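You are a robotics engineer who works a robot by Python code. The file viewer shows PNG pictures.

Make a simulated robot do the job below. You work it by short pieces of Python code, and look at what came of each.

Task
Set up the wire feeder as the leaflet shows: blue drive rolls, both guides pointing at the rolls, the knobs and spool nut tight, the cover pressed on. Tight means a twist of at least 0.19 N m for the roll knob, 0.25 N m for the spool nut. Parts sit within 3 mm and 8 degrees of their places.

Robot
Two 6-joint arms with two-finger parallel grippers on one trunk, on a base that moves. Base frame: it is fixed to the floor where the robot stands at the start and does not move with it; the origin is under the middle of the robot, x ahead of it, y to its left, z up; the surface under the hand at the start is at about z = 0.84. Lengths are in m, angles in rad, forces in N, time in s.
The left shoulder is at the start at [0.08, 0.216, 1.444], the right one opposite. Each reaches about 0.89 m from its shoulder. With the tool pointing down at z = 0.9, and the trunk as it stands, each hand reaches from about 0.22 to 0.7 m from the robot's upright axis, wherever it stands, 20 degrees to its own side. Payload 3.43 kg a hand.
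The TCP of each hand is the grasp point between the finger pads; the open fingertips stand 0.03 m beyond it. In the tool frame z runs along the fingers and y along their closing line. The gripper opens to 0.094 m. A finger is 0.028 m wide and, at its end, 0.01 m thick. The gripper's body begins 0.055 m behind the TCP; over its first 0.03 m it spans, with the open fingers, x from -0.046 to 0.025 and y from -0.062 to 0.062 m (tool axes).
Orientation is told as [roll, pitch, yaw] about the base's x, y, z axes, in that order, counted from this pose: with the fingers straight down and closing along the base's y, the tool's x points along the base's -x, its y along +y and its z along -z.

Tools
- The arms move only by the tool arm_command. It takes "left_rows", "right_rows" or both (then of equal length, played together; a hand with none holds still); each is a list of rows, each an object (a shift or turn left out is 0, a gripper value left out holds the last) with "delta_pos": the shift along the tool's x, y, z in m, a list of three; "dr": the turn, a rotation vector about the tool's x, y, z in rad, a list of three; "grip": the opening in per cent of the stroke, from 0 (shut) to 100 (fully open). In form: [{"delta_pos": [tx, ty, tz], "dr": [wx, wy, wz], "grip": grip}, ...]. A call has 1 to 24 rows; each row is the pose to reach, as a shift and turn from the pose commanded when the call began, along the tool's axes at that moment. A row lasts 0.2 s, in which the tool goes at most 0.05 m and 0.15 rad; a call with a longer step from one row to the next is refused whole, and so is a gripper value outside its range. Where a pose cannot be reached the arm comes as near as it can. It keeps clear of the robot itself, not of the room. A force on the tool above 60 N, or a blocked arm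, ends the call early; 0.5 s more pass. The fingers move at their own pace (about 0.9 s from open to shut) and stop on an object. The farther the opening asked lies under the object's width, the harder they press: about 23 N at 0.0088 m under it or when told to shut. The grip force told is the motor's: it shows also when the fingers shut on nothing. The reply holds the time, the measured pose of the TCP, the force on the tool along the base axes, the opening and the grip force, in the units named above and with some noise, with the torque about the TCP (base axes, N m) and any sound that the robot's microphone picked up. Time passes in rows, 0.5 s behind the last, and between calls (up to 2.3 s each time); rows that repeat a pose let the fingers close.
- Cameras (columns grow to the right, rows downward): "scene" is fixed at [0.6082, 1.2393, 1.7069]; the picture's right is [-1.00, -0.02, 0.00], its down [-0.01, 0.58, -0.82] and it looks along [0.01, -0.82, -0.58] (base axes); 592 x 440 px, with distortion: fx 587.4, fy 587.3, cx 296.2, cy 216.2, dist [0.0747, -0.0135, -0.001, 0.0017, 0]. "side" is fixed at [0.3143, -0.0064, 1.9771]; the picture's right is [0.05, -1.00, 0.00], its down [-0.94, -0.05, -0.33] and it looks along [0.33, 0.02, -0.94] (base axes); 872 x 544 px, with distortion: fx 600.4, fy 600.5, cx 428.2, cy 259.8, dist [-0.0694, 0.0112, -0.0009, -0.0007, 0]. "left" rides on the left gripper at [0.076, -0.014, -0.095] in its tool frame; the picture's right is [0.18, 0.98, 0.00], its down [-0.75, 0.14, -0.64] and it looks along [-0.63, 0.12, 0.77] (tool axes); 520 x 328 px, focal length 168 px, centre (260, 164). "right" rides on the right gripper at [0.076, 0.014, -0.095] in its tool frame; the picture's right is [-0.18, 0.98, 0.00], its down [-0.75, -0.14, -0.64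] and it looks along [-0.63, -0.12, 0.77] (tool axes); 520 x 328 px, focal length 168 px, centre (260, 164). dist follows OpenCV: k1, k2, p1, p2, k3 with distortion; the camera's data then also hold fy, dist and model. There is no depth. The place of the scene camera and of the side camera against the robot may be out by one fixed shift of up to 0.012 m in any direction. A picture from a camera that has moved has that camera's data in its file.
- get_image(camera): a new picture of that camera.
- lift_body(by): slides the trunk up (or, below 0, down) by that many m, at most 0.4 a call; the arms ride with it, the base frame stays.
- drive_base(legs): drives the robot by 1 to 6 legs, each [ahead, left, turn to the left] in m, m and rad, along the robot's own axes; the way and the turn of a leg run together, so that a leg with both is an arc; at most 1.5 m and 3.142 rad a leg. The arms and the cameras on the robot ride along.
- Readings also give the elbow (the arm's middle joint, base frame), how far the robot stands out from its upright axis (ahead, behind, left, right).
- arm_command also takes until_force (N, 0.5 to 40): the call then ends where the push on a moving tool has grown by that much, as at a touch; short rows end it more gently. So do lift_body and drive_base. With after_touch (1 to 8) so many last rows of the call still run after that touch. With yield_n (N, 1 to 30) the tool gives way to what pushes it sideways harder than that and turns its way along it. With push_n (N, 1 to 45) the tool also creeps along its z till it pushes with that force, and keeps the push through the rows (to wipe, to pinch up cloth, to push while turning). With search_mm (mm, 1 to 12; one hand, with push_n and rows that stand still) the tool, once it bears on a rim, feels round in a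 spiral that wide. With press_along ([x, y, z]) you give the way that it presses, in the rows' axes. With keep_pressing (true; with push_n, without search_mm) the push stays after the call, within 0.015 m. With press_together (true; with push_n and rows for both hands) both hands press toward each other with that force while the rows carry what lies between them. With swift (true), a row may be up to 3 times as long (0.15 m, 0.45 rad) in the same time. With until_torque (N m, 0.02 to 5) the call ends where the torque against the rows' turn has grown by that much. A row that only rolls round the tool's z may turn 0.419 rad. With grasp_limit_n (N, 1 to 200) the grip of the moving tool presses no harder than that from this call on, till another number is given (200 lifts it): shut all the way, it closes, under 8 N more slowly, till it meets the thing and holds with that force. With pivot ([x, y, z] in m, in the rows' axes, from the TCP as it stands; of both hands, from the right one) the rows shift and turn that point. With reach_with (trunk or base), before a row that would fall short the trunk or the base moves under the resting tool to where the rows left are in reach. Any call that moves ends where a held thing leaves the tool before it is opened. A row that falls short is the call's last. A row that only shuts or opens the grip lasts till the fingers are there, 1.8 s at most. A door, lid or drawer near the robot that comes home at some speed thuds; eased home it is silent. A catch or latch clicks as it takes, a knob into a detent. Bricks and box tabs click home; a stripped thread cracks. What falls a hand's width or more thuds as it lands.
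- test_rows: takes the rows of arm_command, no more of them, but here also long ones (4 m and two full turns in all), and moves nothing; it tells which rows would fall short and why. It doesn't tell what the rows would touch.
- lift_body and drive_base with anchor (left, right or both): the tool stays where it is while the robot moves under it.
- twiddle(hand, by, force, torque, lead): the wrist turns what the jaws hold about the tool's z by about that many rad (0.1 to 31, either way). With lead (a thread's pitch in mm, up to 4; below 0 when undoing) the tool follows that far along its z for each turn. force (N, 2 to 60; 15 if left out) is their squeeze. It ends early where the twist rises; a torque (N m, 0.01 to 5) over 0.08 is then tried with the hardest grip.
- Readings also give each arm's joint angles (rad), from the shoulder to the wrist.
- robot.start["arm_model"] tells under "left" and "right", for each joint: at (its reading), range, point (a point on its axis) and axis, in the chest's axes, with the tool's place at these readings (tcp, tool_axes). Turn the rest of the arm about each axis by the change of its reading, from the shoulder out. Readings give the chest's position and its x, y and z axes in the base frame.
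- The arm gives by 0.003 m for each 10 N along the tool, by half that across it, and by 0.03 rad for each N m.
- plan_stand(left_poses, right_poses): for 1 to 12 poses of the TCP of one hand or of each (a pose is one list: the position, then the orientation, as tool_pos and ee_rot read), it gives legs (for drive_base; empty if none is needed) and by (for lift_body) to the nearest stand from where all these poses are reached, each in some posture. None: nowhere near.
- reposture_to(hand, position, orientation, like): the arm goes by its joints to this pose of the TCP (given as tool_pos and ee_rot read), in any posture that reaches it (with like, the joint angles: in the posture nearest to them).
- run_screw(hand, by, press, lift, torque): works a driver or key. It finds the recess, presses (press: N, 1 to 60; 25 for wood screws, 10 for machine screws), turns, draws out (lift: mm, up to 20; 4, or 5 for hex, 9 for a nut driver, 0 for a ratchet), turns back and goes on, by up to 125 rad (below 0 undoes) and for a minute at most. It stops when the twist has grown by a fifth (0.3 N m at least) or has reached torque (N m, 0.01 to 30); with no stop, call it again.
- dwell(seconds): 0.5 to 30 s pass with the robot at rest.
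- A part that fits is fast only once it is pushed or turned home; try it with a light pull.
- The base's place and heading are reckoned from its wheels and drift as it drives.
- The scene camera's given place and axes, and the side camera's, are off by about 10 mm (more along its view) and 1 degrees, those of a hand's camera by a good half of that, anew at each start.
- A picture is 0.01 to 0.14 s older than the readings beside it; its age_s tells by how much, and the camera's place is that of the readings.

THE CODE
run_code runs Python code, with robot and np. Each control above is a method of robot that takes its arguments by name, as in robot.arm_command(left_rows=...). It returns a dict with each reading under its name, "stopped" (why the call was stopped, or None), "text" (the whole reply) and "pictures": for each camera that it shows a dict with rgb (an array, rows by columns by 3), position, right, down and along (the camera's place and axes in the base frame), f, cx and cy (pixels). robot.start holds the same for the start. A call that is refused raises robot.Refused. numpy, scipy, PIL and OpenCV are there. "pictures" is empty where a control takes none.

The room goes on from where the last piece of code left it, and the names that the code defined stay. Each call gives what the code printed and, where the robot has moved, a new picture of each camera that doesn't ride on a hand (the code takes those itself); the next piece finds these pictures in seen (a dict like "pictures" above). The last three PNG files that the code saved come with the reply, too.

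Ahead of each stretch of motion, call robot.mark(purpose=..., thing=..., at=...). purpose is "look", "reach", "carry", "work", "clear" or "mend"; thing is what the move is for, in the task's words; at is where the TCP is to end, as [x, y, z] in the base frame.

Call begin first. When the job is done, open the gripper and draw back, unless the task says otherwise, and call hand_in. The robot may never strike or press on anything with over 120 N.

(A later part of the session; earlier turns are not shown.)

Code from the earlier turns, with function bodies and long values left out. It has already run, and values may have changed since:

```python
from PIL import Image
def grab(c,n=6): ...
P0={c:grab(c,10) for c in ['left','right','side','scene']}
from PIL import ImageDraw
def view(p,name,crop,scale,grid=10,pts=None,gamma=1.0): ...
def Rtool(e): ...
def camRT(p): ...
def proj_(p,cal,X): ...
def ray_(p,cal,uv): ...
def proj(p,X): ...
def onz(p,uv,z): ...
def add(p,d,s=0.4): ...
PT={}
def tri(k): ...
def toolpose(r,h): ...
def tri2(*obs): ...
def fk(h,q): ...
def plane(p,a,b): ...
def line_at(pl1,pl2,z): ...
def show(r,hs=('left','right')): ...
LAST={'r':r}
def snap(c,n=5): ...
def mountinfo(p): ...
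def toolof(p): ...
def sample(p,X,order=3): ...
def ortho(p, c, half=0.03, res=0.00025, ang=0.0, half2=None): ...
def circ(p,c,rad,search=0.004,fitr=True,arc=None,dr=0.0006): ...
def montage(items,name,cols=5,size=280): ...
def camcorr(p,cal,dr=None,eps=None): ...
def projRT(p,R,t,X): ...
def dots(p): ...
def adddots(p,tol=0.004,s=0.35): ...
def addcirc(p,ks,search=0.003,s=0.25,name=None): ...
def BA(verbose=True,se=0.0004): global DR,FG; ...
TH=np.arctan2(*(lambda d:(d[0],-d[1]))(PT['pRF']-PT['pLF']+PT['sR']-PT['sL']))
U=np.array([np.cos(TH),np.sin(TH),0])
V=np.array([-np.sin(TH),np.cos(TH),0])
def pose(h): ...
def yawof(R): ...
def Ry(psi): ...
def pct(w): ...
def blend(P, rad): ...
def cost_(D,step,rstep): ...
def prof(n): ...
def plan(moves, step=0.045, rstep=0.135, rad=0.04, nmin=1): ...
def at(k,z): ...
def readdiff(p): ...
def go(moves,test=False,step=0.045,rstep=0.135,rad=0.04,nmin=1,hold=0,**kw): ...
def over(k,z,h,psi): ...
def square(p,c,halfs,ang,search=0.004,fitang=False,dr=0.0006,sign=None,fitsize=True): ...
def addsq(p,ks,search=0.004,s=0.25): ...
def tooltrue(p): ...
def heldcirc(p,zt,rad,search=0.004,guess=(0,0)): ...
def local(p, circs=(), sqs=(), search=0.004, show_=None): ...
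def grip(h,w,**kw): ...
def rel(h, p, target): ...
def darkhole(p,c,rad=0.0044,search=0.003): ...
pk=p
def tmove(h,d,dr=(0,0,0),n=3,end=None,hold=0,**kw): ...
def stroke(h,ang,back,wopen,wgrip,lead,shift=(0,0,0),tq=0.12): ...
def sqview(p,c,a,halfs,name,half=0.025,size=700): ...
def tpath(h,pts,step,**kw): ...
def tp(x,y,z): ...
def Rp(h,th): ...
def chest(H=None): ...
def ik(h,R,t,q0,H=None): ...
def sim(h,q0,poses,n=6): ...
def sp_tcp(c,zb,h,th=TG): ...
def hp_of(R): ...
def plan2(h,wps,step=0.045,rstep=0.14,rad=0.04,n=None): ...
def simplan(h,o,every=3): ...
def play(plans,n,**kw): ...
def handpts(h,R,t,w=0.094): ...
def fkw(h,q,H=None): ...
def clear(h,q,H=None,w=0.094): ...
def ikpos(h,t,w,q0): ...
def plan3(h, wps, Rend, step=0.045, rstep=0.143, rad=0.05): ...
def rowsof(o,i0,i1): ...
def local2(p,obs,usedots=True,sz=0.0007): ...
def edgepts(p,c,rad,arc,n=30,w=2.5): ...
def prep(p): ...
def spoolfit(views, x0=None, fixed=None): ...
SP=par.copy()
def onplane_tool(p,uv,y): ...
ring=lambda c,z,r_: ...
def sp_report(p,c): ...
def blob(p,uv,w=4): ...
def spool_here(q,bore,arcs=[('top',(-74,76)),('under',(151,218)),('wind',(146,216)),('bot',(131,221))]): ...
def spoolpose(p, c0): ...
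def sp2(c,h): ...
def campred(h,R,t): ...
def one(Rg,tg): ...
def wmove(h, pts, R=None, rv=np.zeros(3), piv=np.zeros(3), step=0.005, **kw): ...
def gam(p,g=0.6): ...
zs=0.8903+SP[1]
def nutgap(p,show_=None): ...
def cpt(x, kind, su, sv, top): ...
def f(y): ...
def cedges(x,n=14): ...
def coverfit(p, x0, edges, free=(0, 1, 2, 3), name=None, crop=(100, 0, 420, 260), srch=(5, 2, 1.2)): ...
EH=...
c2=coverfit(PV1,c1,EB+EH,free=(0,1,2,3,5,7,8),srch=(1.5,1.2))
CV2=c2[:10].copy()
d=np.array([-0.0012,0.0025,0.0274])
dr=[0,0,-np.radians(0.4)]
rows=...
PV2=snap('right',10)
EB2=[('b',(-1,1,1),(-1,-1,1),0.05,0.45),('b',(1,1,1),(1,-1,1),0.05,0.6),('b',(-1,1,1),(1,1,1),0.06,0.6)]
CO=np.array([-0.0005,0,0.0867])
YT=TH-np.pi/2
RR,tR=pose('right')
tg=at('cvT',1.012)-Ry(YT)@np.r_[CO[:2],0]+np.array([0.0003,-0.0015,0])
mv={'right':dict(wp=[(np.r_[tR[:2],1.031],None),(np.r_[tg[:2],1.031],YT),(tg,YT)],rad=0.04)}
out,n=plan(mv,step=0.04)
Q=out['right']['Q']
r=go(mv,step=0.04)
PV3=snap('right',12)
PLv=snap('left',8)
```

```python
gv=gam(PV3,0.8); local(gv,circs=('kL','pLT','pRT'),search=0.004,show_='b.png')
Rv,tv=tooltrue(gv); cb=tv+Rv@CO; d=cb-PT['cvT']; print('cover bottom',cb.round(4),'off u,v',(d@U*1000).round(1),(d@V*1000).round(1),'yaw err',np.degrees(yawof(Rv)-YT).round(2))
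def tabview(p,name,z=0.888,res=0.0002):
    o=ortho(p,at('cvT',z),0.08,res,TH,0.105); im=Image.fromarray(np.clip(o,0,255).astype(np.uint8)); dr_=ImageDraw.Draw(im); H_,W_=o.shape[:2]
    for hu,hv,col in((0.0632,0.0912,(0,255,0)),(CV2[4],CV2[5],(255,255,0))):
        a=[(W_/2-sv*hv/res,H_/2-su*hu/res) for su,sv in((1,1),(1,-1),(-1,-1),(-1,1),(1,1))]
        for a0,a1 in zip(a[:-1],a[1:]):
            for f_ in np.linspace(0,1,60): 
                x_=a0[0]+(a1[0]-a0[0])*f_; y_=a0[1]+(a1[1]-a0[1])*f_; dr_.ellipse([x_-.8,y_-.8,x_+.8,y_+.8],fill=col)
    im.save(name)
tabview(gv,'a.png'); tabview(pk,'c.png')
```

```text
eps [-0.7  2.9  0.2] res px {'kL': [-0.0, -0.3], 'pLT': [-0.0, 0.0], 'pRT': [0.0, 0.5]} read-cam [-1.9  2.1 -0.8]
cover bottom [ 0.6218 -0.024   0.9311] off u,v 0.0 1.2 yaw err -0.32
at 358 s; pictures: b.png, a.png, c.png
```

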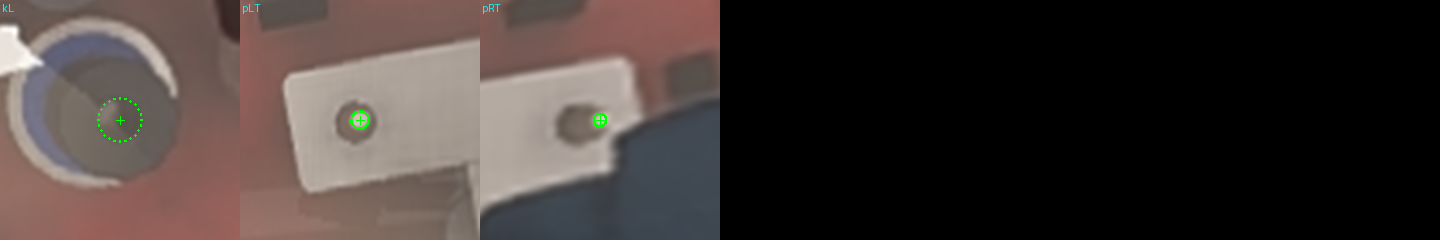

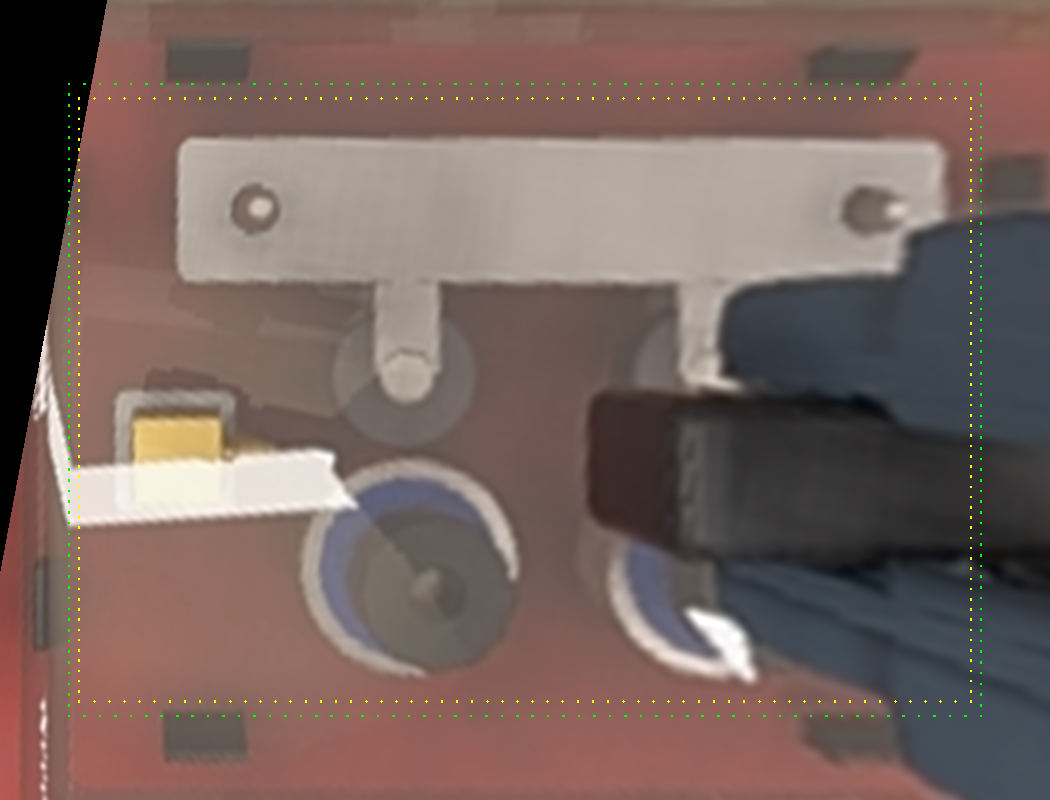

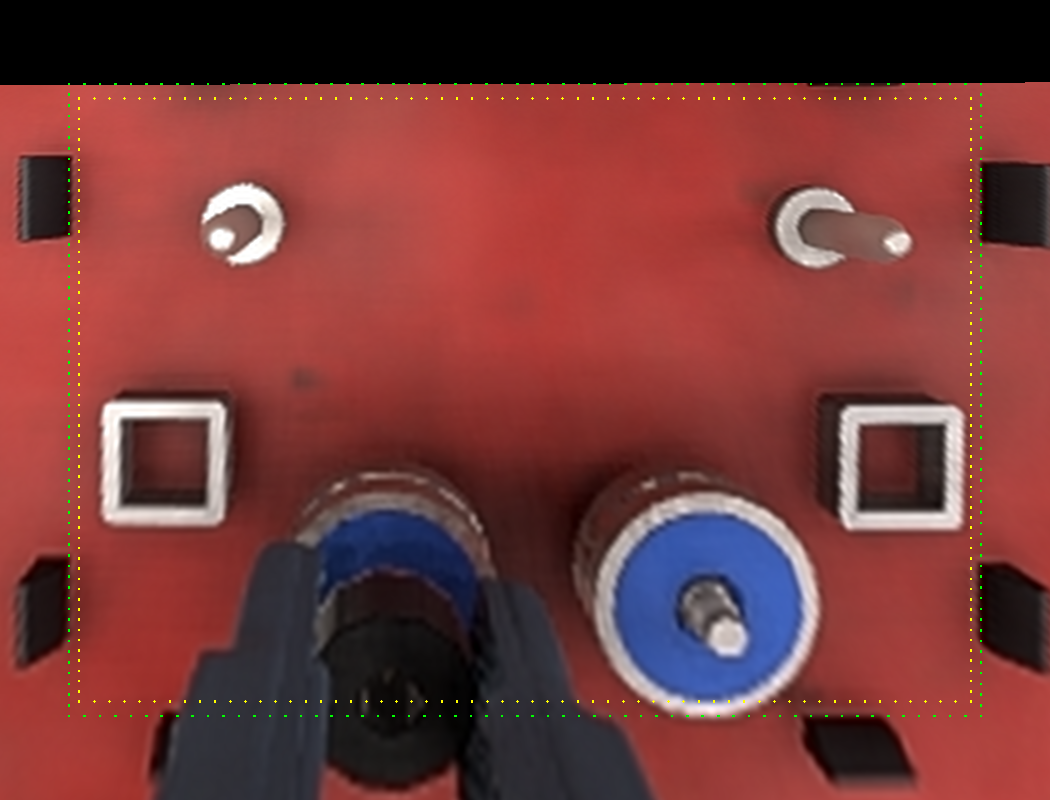

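```python
robot.mark(purpose='carry',thing='cover',at=[0.6222,-0.0258,0.9747])
s_=-0.0015*V
r=wmove('right',[s_+[0,0,-0.005],s_+[0,0,-0.047]],Rv,step=[0.0055,0.005],until_force=5)
PV4=snap('right',12); PLv=snap('left',8)
gv=gam(PV4,0.8); local(gv,circs=('kL','pLT','pRT'),search=0.003)
Rv,tv=tooltrue(gv); cb=tv+Rv@CO; d=cb-PT['cvT']; print('cover bottom',cb.round(4),'off u,v',(d@U*1000).round(1),(d@V*1000).round(1),'yaw err',np.degrees(yawof(Rv)-YT).round(2))
view(PV4,'a.png',(80,0,420,260),4,grid=20,gamma=0.8)
view(PLv,'b.png',(260,0,400,120),9,grid=20,gamma=0.7)
```

```text
time: 360.6 | right_tool_pos: [0.6233, -0.0251, 0.9738] | right_ee_rot: [0.002, 0.001, -1.383] | right_contact_force: [4.6, 4.4, -3.6] | right_ft_torque: [-0.01, 0.0, 0.04] | right_width: 0.0155 | right_finger_force: 23.3 | right_joint angles: [-0.494, 0.276, 0.0, 1.459, 0.0, -1.73, 2.068] | right joints allow a turn about the tool's z of: [0.873, -5.061] | trunk travel left (down, up): [-0.834, 0.006] | robot x, y, heading: [0.1488, -0.1186, 0.195] | chest position: [0.1506, -0.1159, 1.502] | heard: snap | stopped in row 10 (right hand): the force on the tool changed by as much as was asked; the commanded pose now lies on the row's line, as far along as the tool got
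eps [-1.7  2.6 -0.5] res px {'kL': [-0.1, -0.1], 'pLT': [-0.1, 0.2], 'pRT': [2.1, -0.2]} read-cam [-0.9  1.6 -0.3]
cover bottom [ 0.6229 -0.0245  0.8868] off u,v 1.0 0.5 yaw err -0.15
at 361 s; pictures: scene, side, a.png, b.png
```

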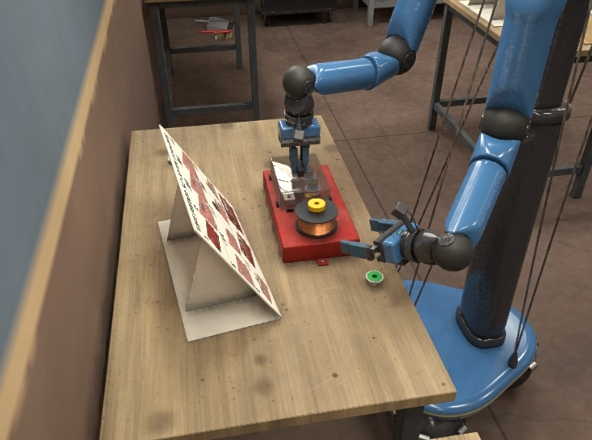

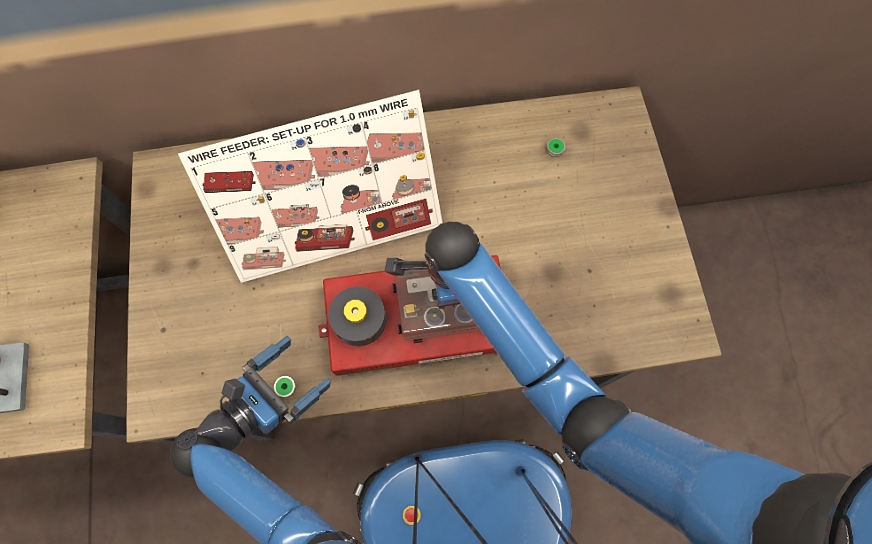

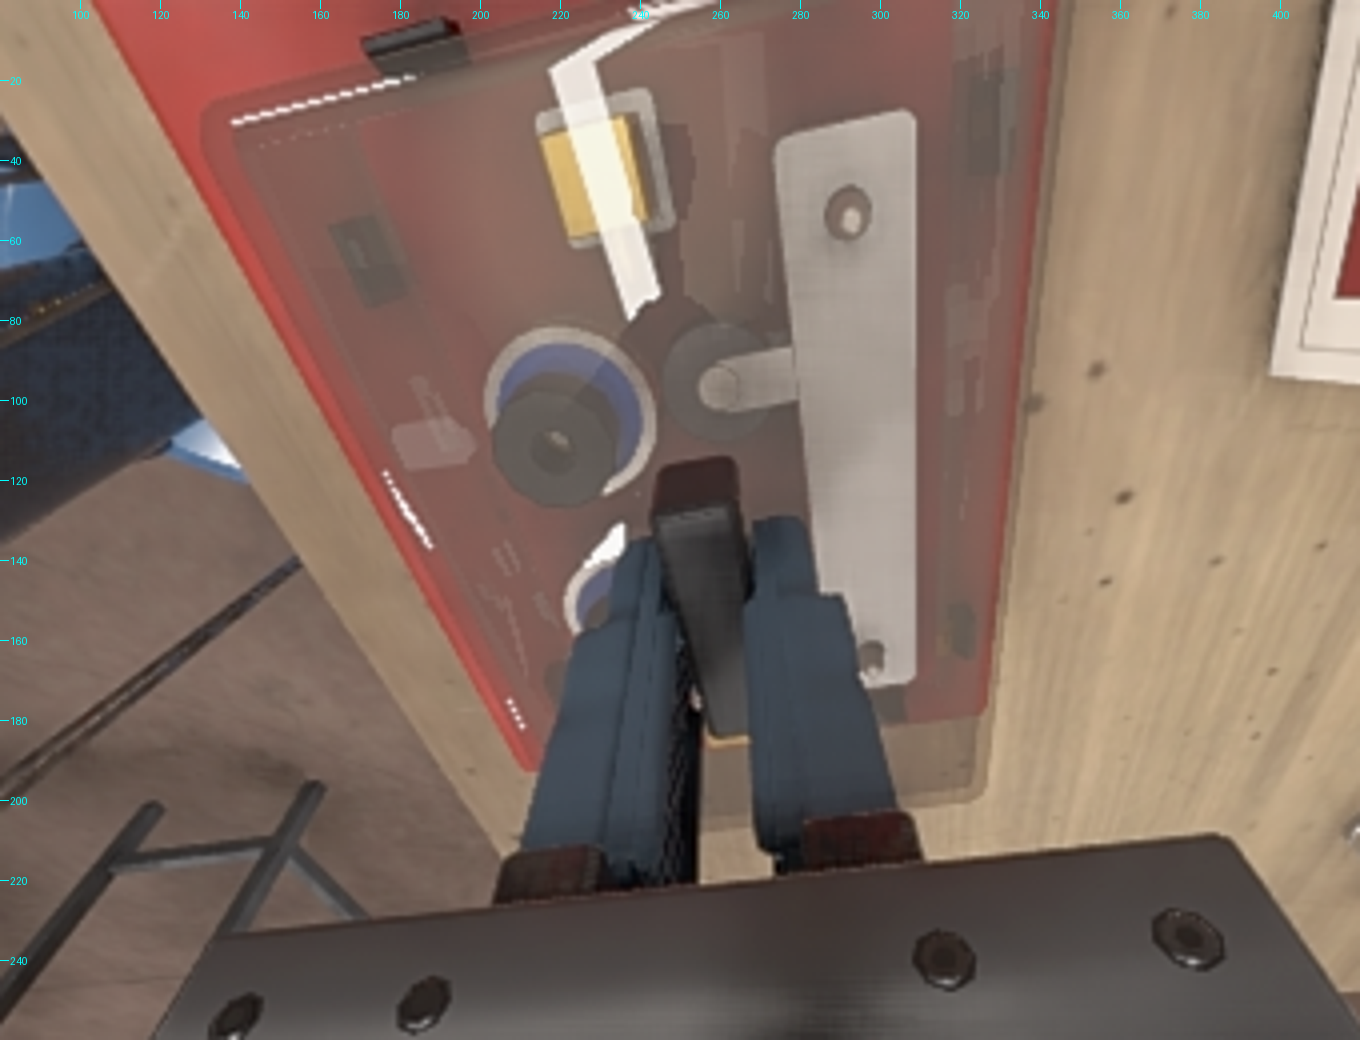

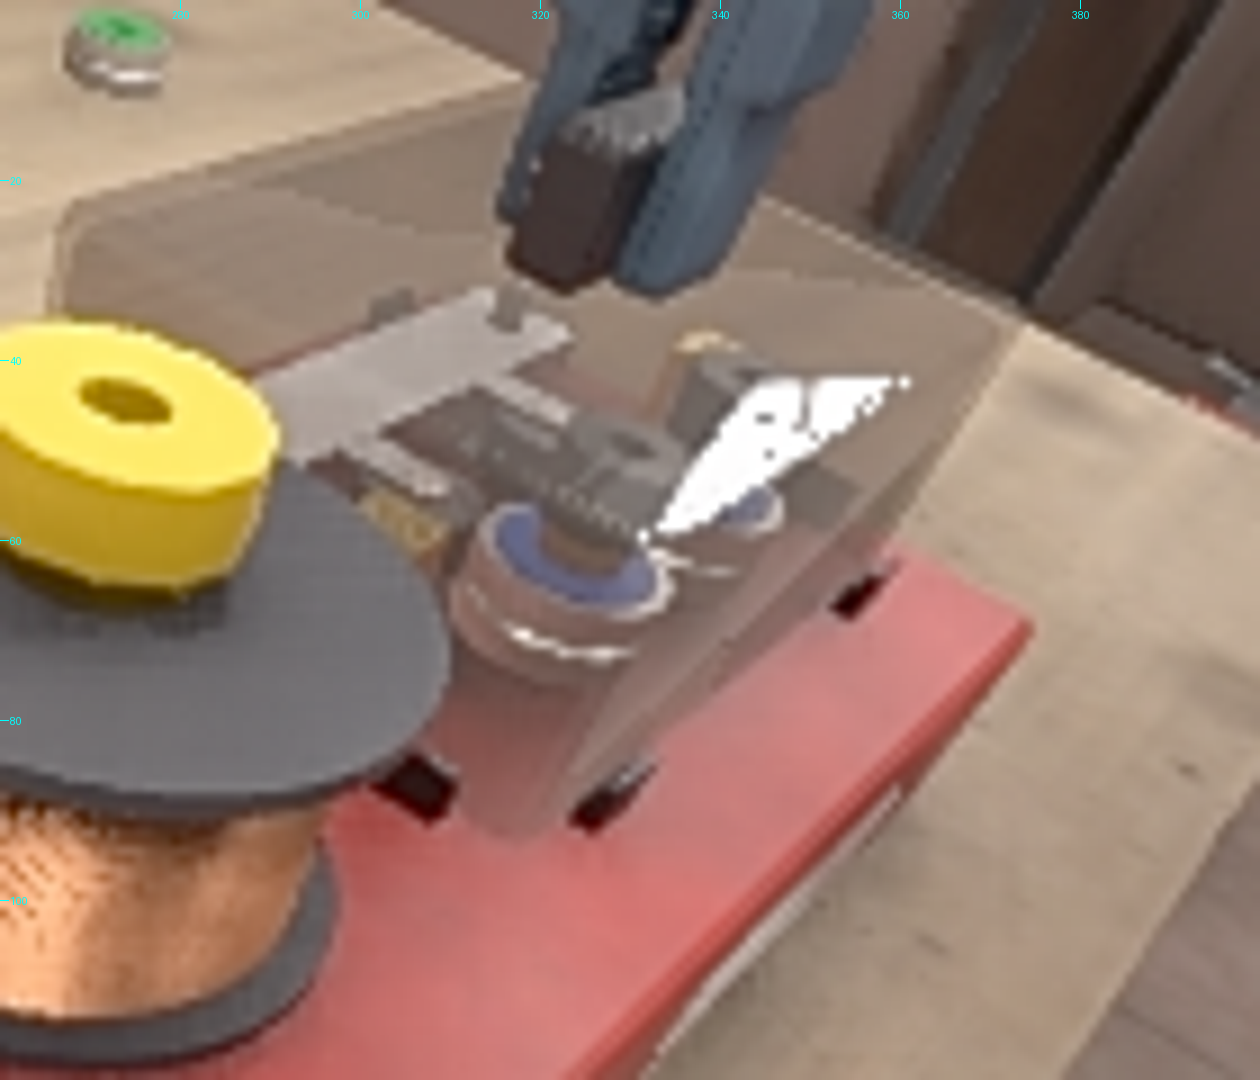

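```python
robot.mark(purpose='work',thing='cover',at=[0.6235,-0.0248,0.9735])
s_=np.array([0.0007,0.0007,0])
r=wmove('right',[s_+[0,0,-0.0015],s_+[0,0,-0.0055],s_+[0,0,-0.0055],s_+[0,0,-0.0055]],Rv,step=0.0016)
```

```text
time: 362.1 | right_tool_pos: [0.6234, -0.0251, 0.9738] | right_ee_rot: [0.002, 0.001, -1.383] | right_contact_force: [-0.5, 0.1, 10.4] | right_mean force: [-0.92, 0.89, 9.1] | right_ft_torque: [-0.14, -0.02, 0.01] | right_width: 0.0155 | right_finger_force: 23.1 | right_joint angles: [-0.492, 0.281, 0.0, 1.447, 0.0, -1.726, 2.066] | right joints allow a turn about the tool's z of: [0.873, -5.061] | trunk travel left (down, up): [-0.834, 0.006] | robot x, y, heading: [0.1487, -0.1188, 0.195] | chest position: [0.1486, -0.1162, 1.5031]
at 362 s; pictures: scene, side
```

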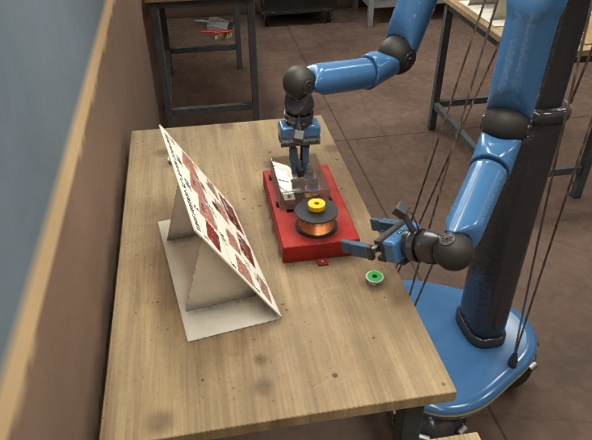

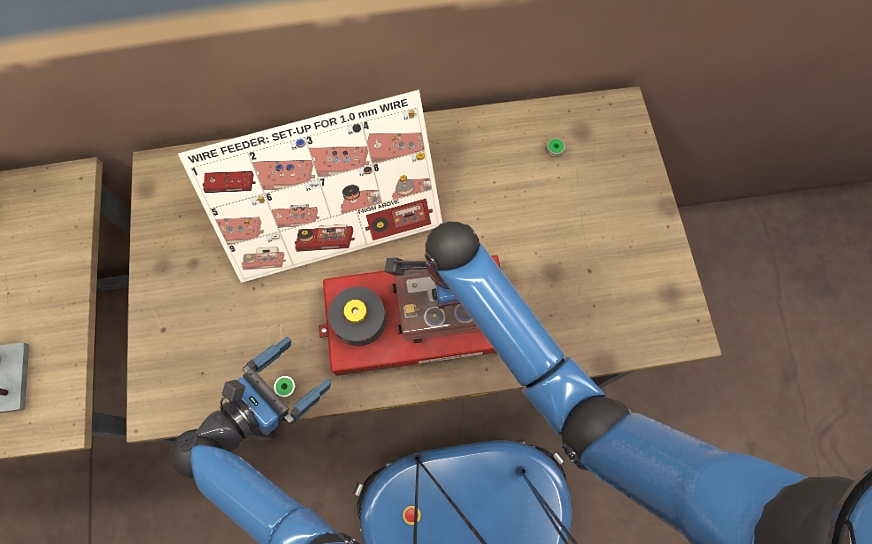

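```python
r=wmove('right',[[0,0,0.0066]]*3,Rv,step=0.0017)
PV5=snap('right',12); PL5b=snap('left',8)
import cv2
a=np.asarray(PV4['rgb'],np.float32).mean(2); b=np.asarray(PV5['rgb'],np.float32).mean(2)
for nm,(x0,y0,x1,y1) in dict(bar=(268,22,315,80),roll=(195,75,250,130),handle=(238,108,272,140)).items():
    print(nm,np.round(cv2.phaseCorrelate(a[y0:y1,x0:x1].copy(),b[y0:y1,x0:x1].copy(),cv2.createHanningWindow((x1-x0,y1-y0),cv2.CV_32F))[0],2))
```

```text
time: 363.4 | right_tool_pos: [0.6234, -0.0251, 0.9738] | right_ee_rot: [0.0, 0.001, -1.383] | right_contact_force: [0.2, 3.6, -5.6] | right_mean force: [0.04, 3.35, -5.71] | right_ft_torque: [0.15, -0.15, -0.01] | right_width: 0.0155 | right_finger_force: 23.3 | right_joint angles: [-0.494, 0.276, 0.0, 1.459, 0.0, -1.73, 2.068] | right joints allow a turn about the tool's z of: [0.873, -5.061] | trunk travel left (down, up): [-0.834, 0.006] | robot x, y, heading: [0.1488, -0.1187, 0.195] | chest position: [0.1513, -0.1152, 1.5022]
bar [-0.03  0.  ]
roll [-0.01 -0.02]
handle [ 0.02 -0.  ]
at 363 s; pictures: scene, side
```

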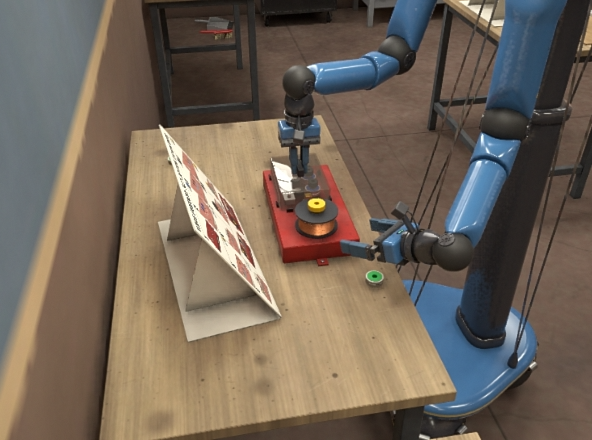

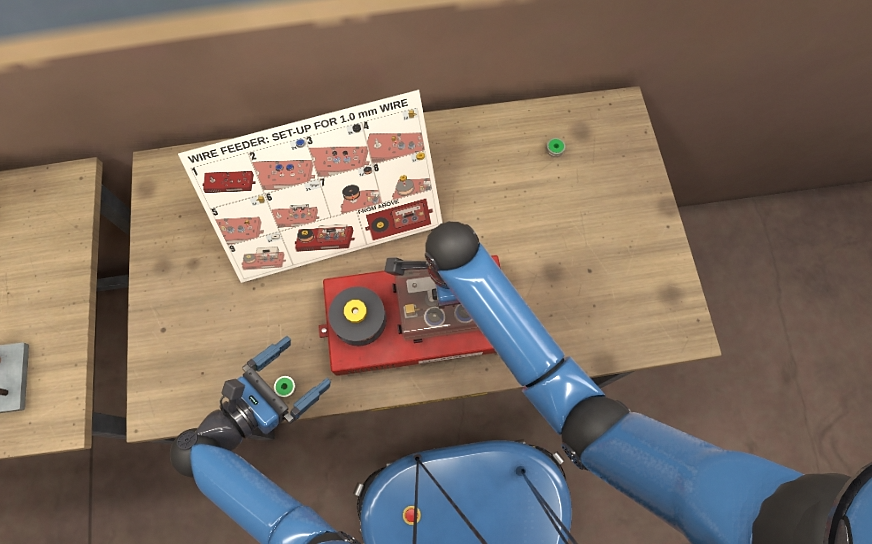

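```python
robot.mark(purpose='clear',thing='cover',at=[0.60,-0.27,1.03])
r=grip('right',0.045)
RR,tR=pose('right'); RL,tL=pose('left'); hL,pL_=hp_of(RL)
oR,n=plan({'right':dict(wp=[(np.r_[tR[:2],1.03],None),(np.array([0.61,-0.28,1.03]),YT-0.3)],grip=0.094,gfrom=2,rad=0.03)},step=0.04); oR=oR['right']
oL,n2=plan2('left',[(np.array([0.46,0.33,1.02]),-35,pL_)],n=n,step=0.04); print(n,n2)
tr=robot.test_rows(left_rows=rowsof(oL,0,n),right_rows=rowsof(oR,0,n)); print(tr['text'])
if 'every row' in tr['text']:
    r=play({'left':oL,'right':oR},n)
    PSf=snap('side',12); PCf=snap('scene',12); PRf=snap('right',8); PLf=snap('left',8)
    view(PSf,'a.png',(260,170,560,410),4.5,grid=0); view(PCf,'b.png',(245,140,400,295),7,grid=0); view(PLf,'c.png',(180,0,440,170),5,grid=0)
```

```text
time: 364.8 | right_tool_pos: [0.6225, -0.0262, 0.9721] | right_ee_rot: [0.0, 0.001, -1.383] | right_contact_force: [-0.5, 0.1, -0.5] | right_mean force: [0.58, 0.95, -0.39] | right_ft_torque: [0.0, -0.02, 0.0] | right_width: 0.0447 | right_finger_force: 0.0 | right_joint angles: [-0.494, 0.276, 0.0, 1.457, 0.0, -1.731, 2.068] | right joints allow a turn about the tool's z of: [0.873, -5.061] | trunk travel left (down, up): [-0.834, 0.006] | robot x, y, heading: [0.1487, -0.1188, 0.195] | chest position: [0.1508, -0.1161, 1.5017]
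9 9
every row is in reach
time: 367.0 | left_tool_pos: [0.4595, 0.3293, 1.019] | left_ee_rot: [0.007, 1.254, 2.532] | left_contact_force: [-1.0, -0.4, 0.1] | left_ft_torque: [0.02, 0.02, 0.02] | left_width: 0.094 | left_finger_force: 0.1 | left_joint angles: [1.049, 0.0, 0.0, 1.51, 1.227, -1.82, 1.421] | right_tool_pos: [0.6091, -0.2804, 1.0301] | right_ee_rot: [-0.007, 0.005, -1.677] | right_contact_force: [-0.3, 0.9, -0.8] | right_ft_torque: [0.03, 0.02, -0.02] | right_width: 0.0938 | right_finger_force: 0.1 | right_joint angles: [0.096, -0.002, 0.0, 1.988, 0.005, -1.991, 1.773] | left joints allow a turn about the tool's z of: [4.363, -1.571] | right joints allow a turn about the tool's z of: [1.222, -4.712] | trunk travel left (down, up): [-0.834, 0.006] | robot x, y, heading: [0.1487, -0.1187, 0.195] | chest position: [0.1506, -0.1163, 1.5017]
left rows 9 true [0.4605 0.33   1.0197] err mm [ 0.5 -0.  -0.3] h,pitch [-35.24  18.12] roll 0.16
right rows 9 true [ 0.6104 -0.2817  1.0292] err mm [ 0.4 -1.7 -0.8] h,pitch [83.93 89.77] roll -0.28
at 367 s; pictures: scene, side, a.png, b.png, c.png
```

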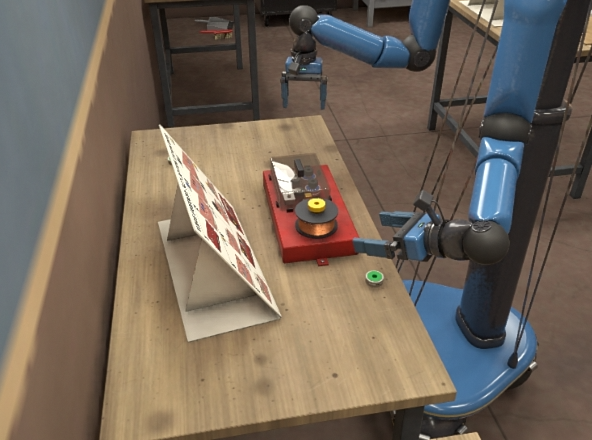

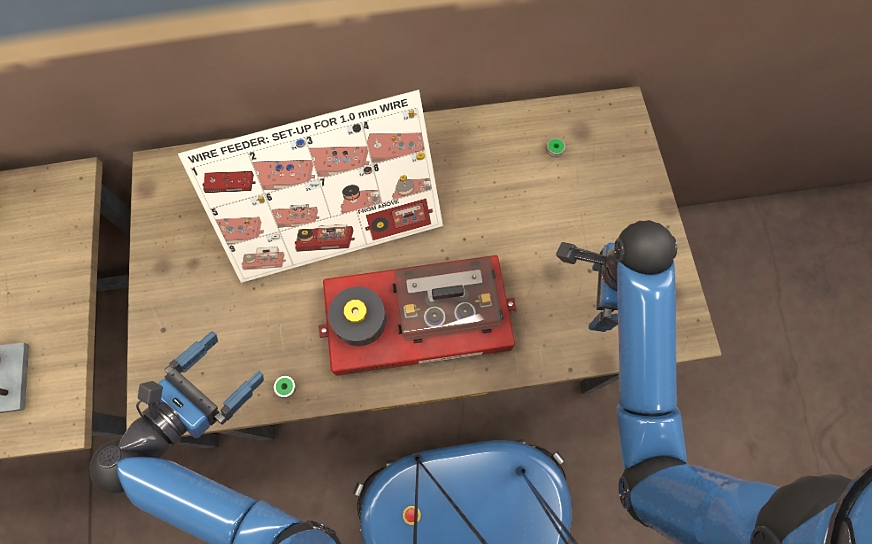

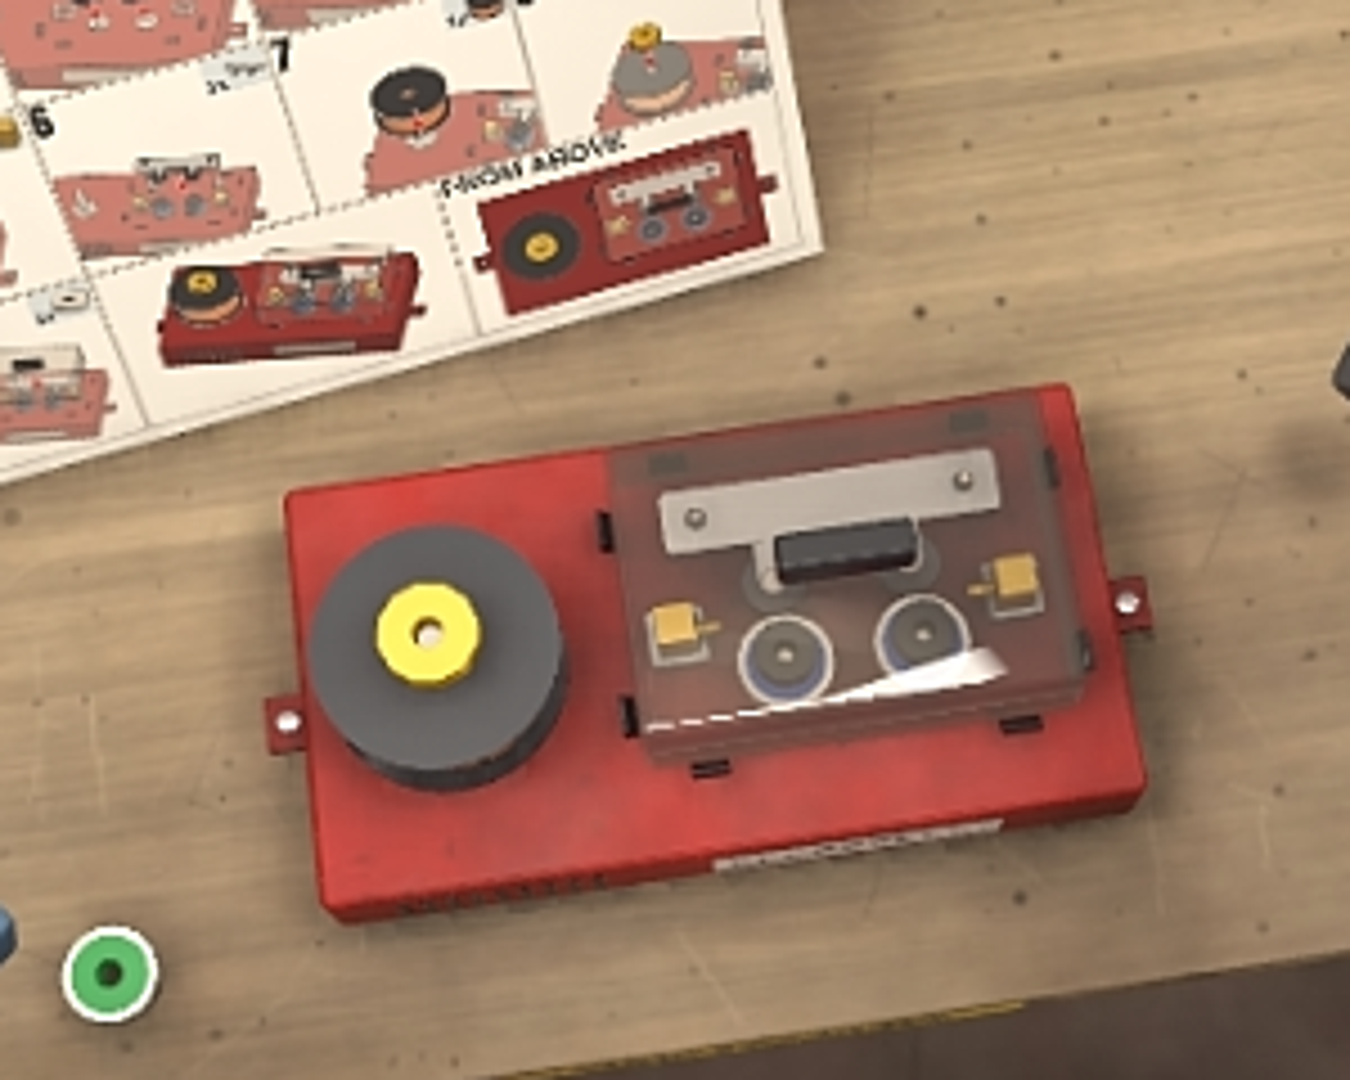

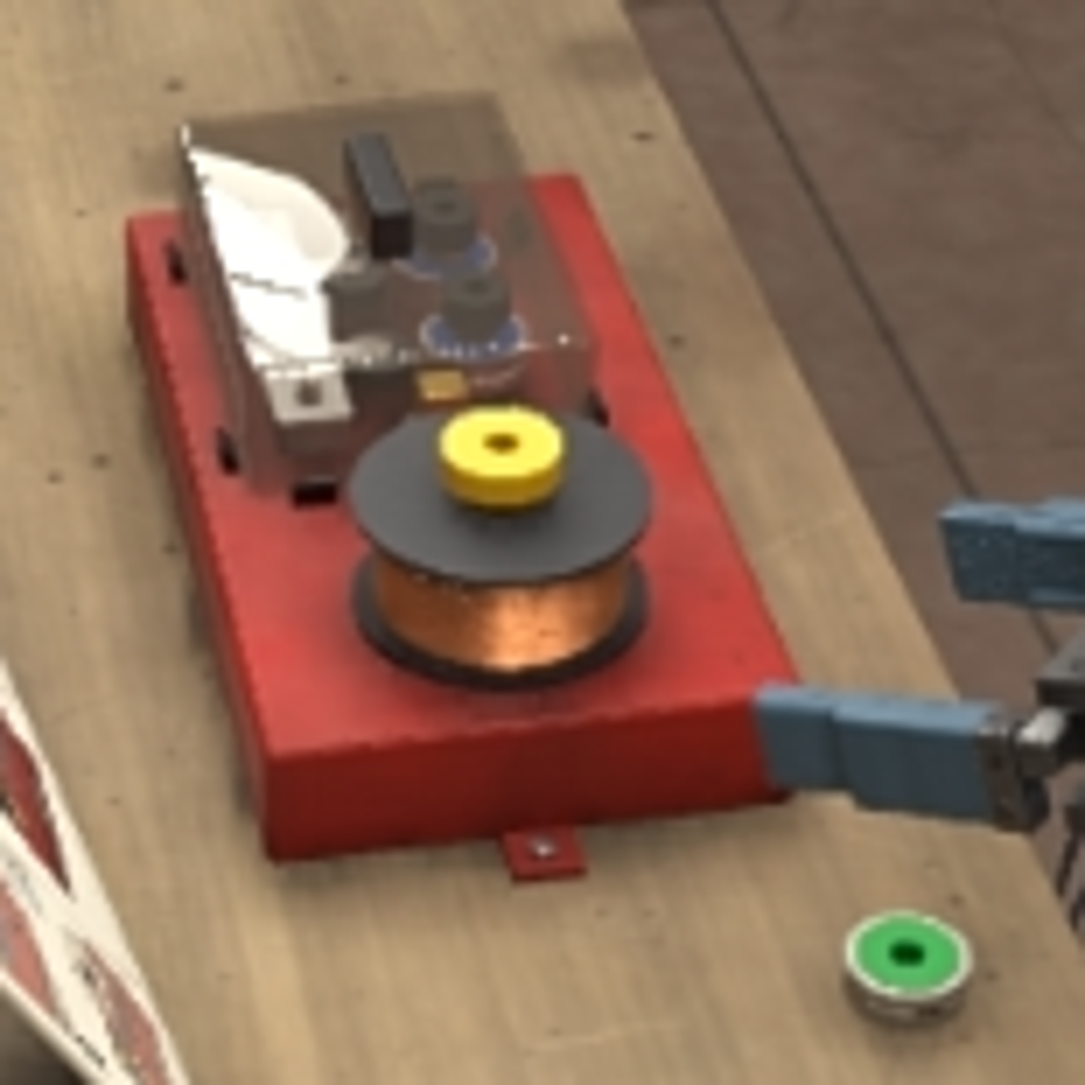

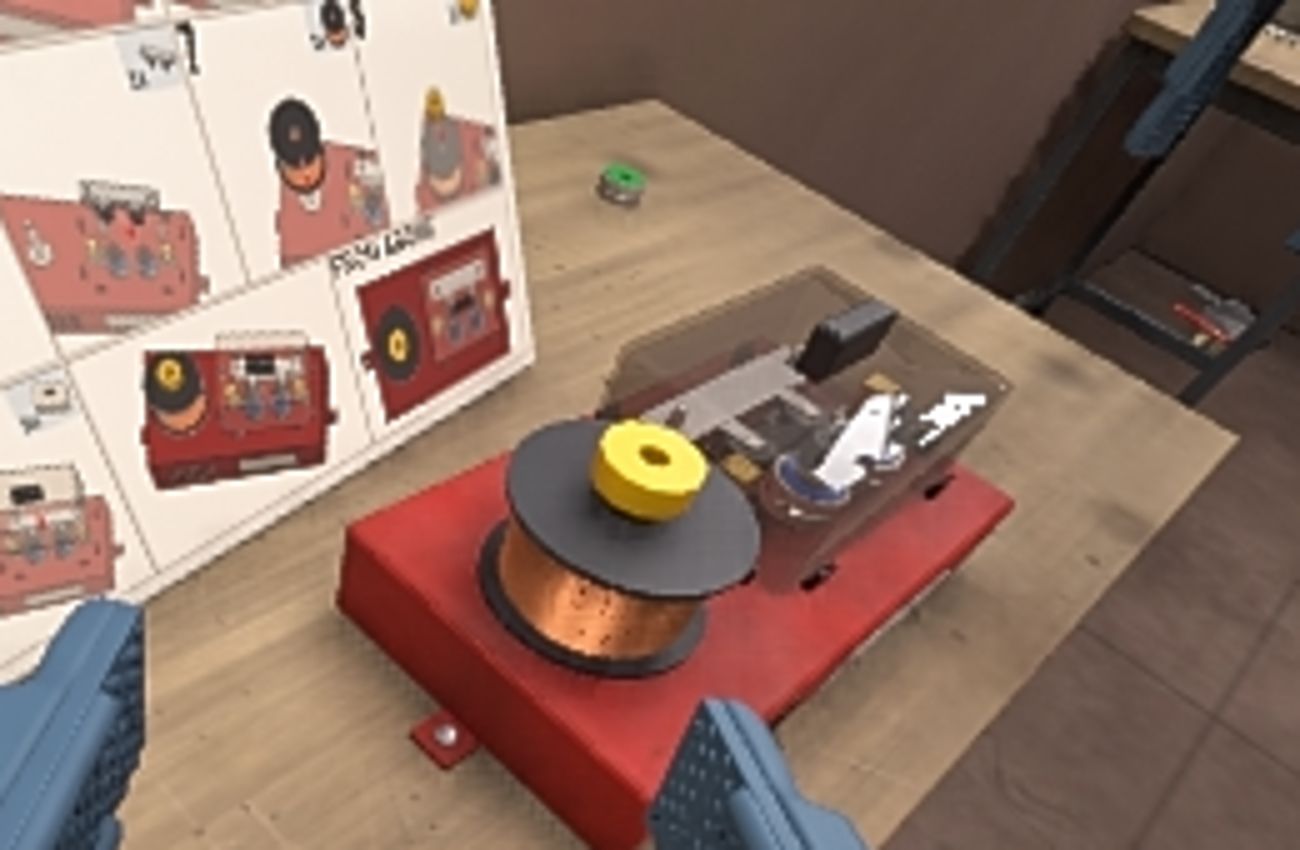

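```python
for k,rad in(('gL',0.0165),('gR',0.0165)):
    a=circ(P0['side'],PT[k],rad,0.004)[0]; b=circ(PSf,PT[k],rad,0.004)[0]; print(k,'moved mm',((b-a)*1000).round(1))
a=np.asarray(P0['side']['rgb'],np.float32).mean(2); b=np.asarray(PSf['rgb'],np.float32).mean(2)
for nm,(x0,y0,x1,y1) in dict(leaflet=(220,110,420,240),feederL=(312,315,345,380),feederR=(498,285,525,360)).items():
    print(nm,np.round(cv2.phaseCorrelate(a[y0:y1,x0:x1].copy(),b[y0:y1,x0:x1].copy(),cv2.createHanningWindow((x1-x0,y1-y0),cv2.CV_32F))[0],2))
c=circ(gam(PSf),at('spT',zs),SP[0],0.004,fitr=False)[0]; print('spool off mm',((c-at('spT',zs))*1000).round(1))
c=circ(PSf,at('spT',0.954),0.0197,0.004)[0]; print('nut off mm',((c-at('spT',0.954))*1000).round(1))
xf=CV2.copy(); xf[:3]=PT['cvT']; xf[3]=TH
view(PSf,'a.png',(380,245,520,355),9,grid=0,pts=proj(PSf,cedges(xf)))
view(PCf,'b.png',(255,145,345,220),12,grid=0,pts=proj(PCf,cedges(xf)))
```

```text
gL moved mm [-0.2  0.1  0. ]
gR moved mm [-0.1  0.1  0. ]
leaflet [-0.01  0.5 ]
feederL [ 0.06 -0.34]
feederR [0.41 0.58]
spool off mm [-0.7 -0.1  0. ]
nut off mm [-0.2  0.4  0. ]
at 367 s; pictures: a.png, b.png
```

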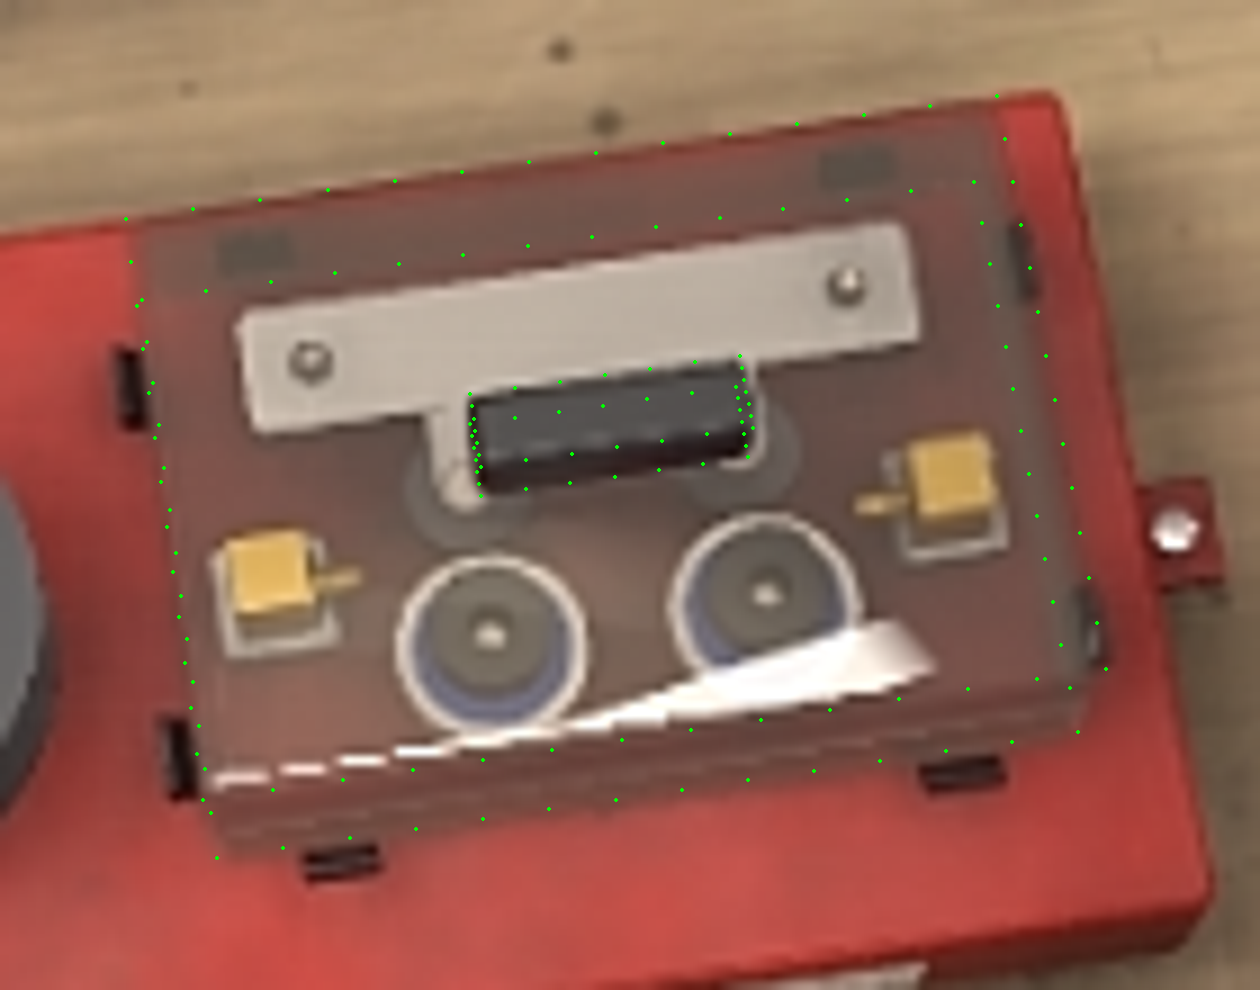

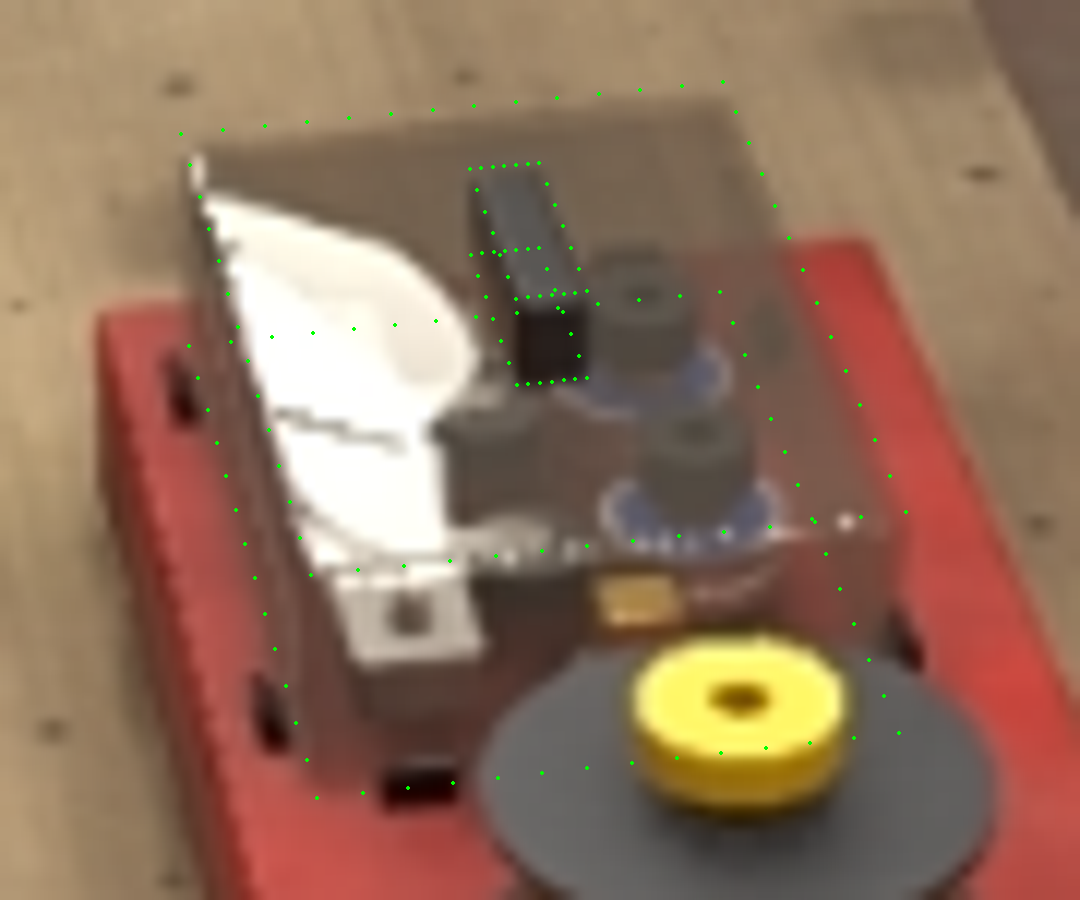

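Request:
hand_in()

```text
Handed in.
```

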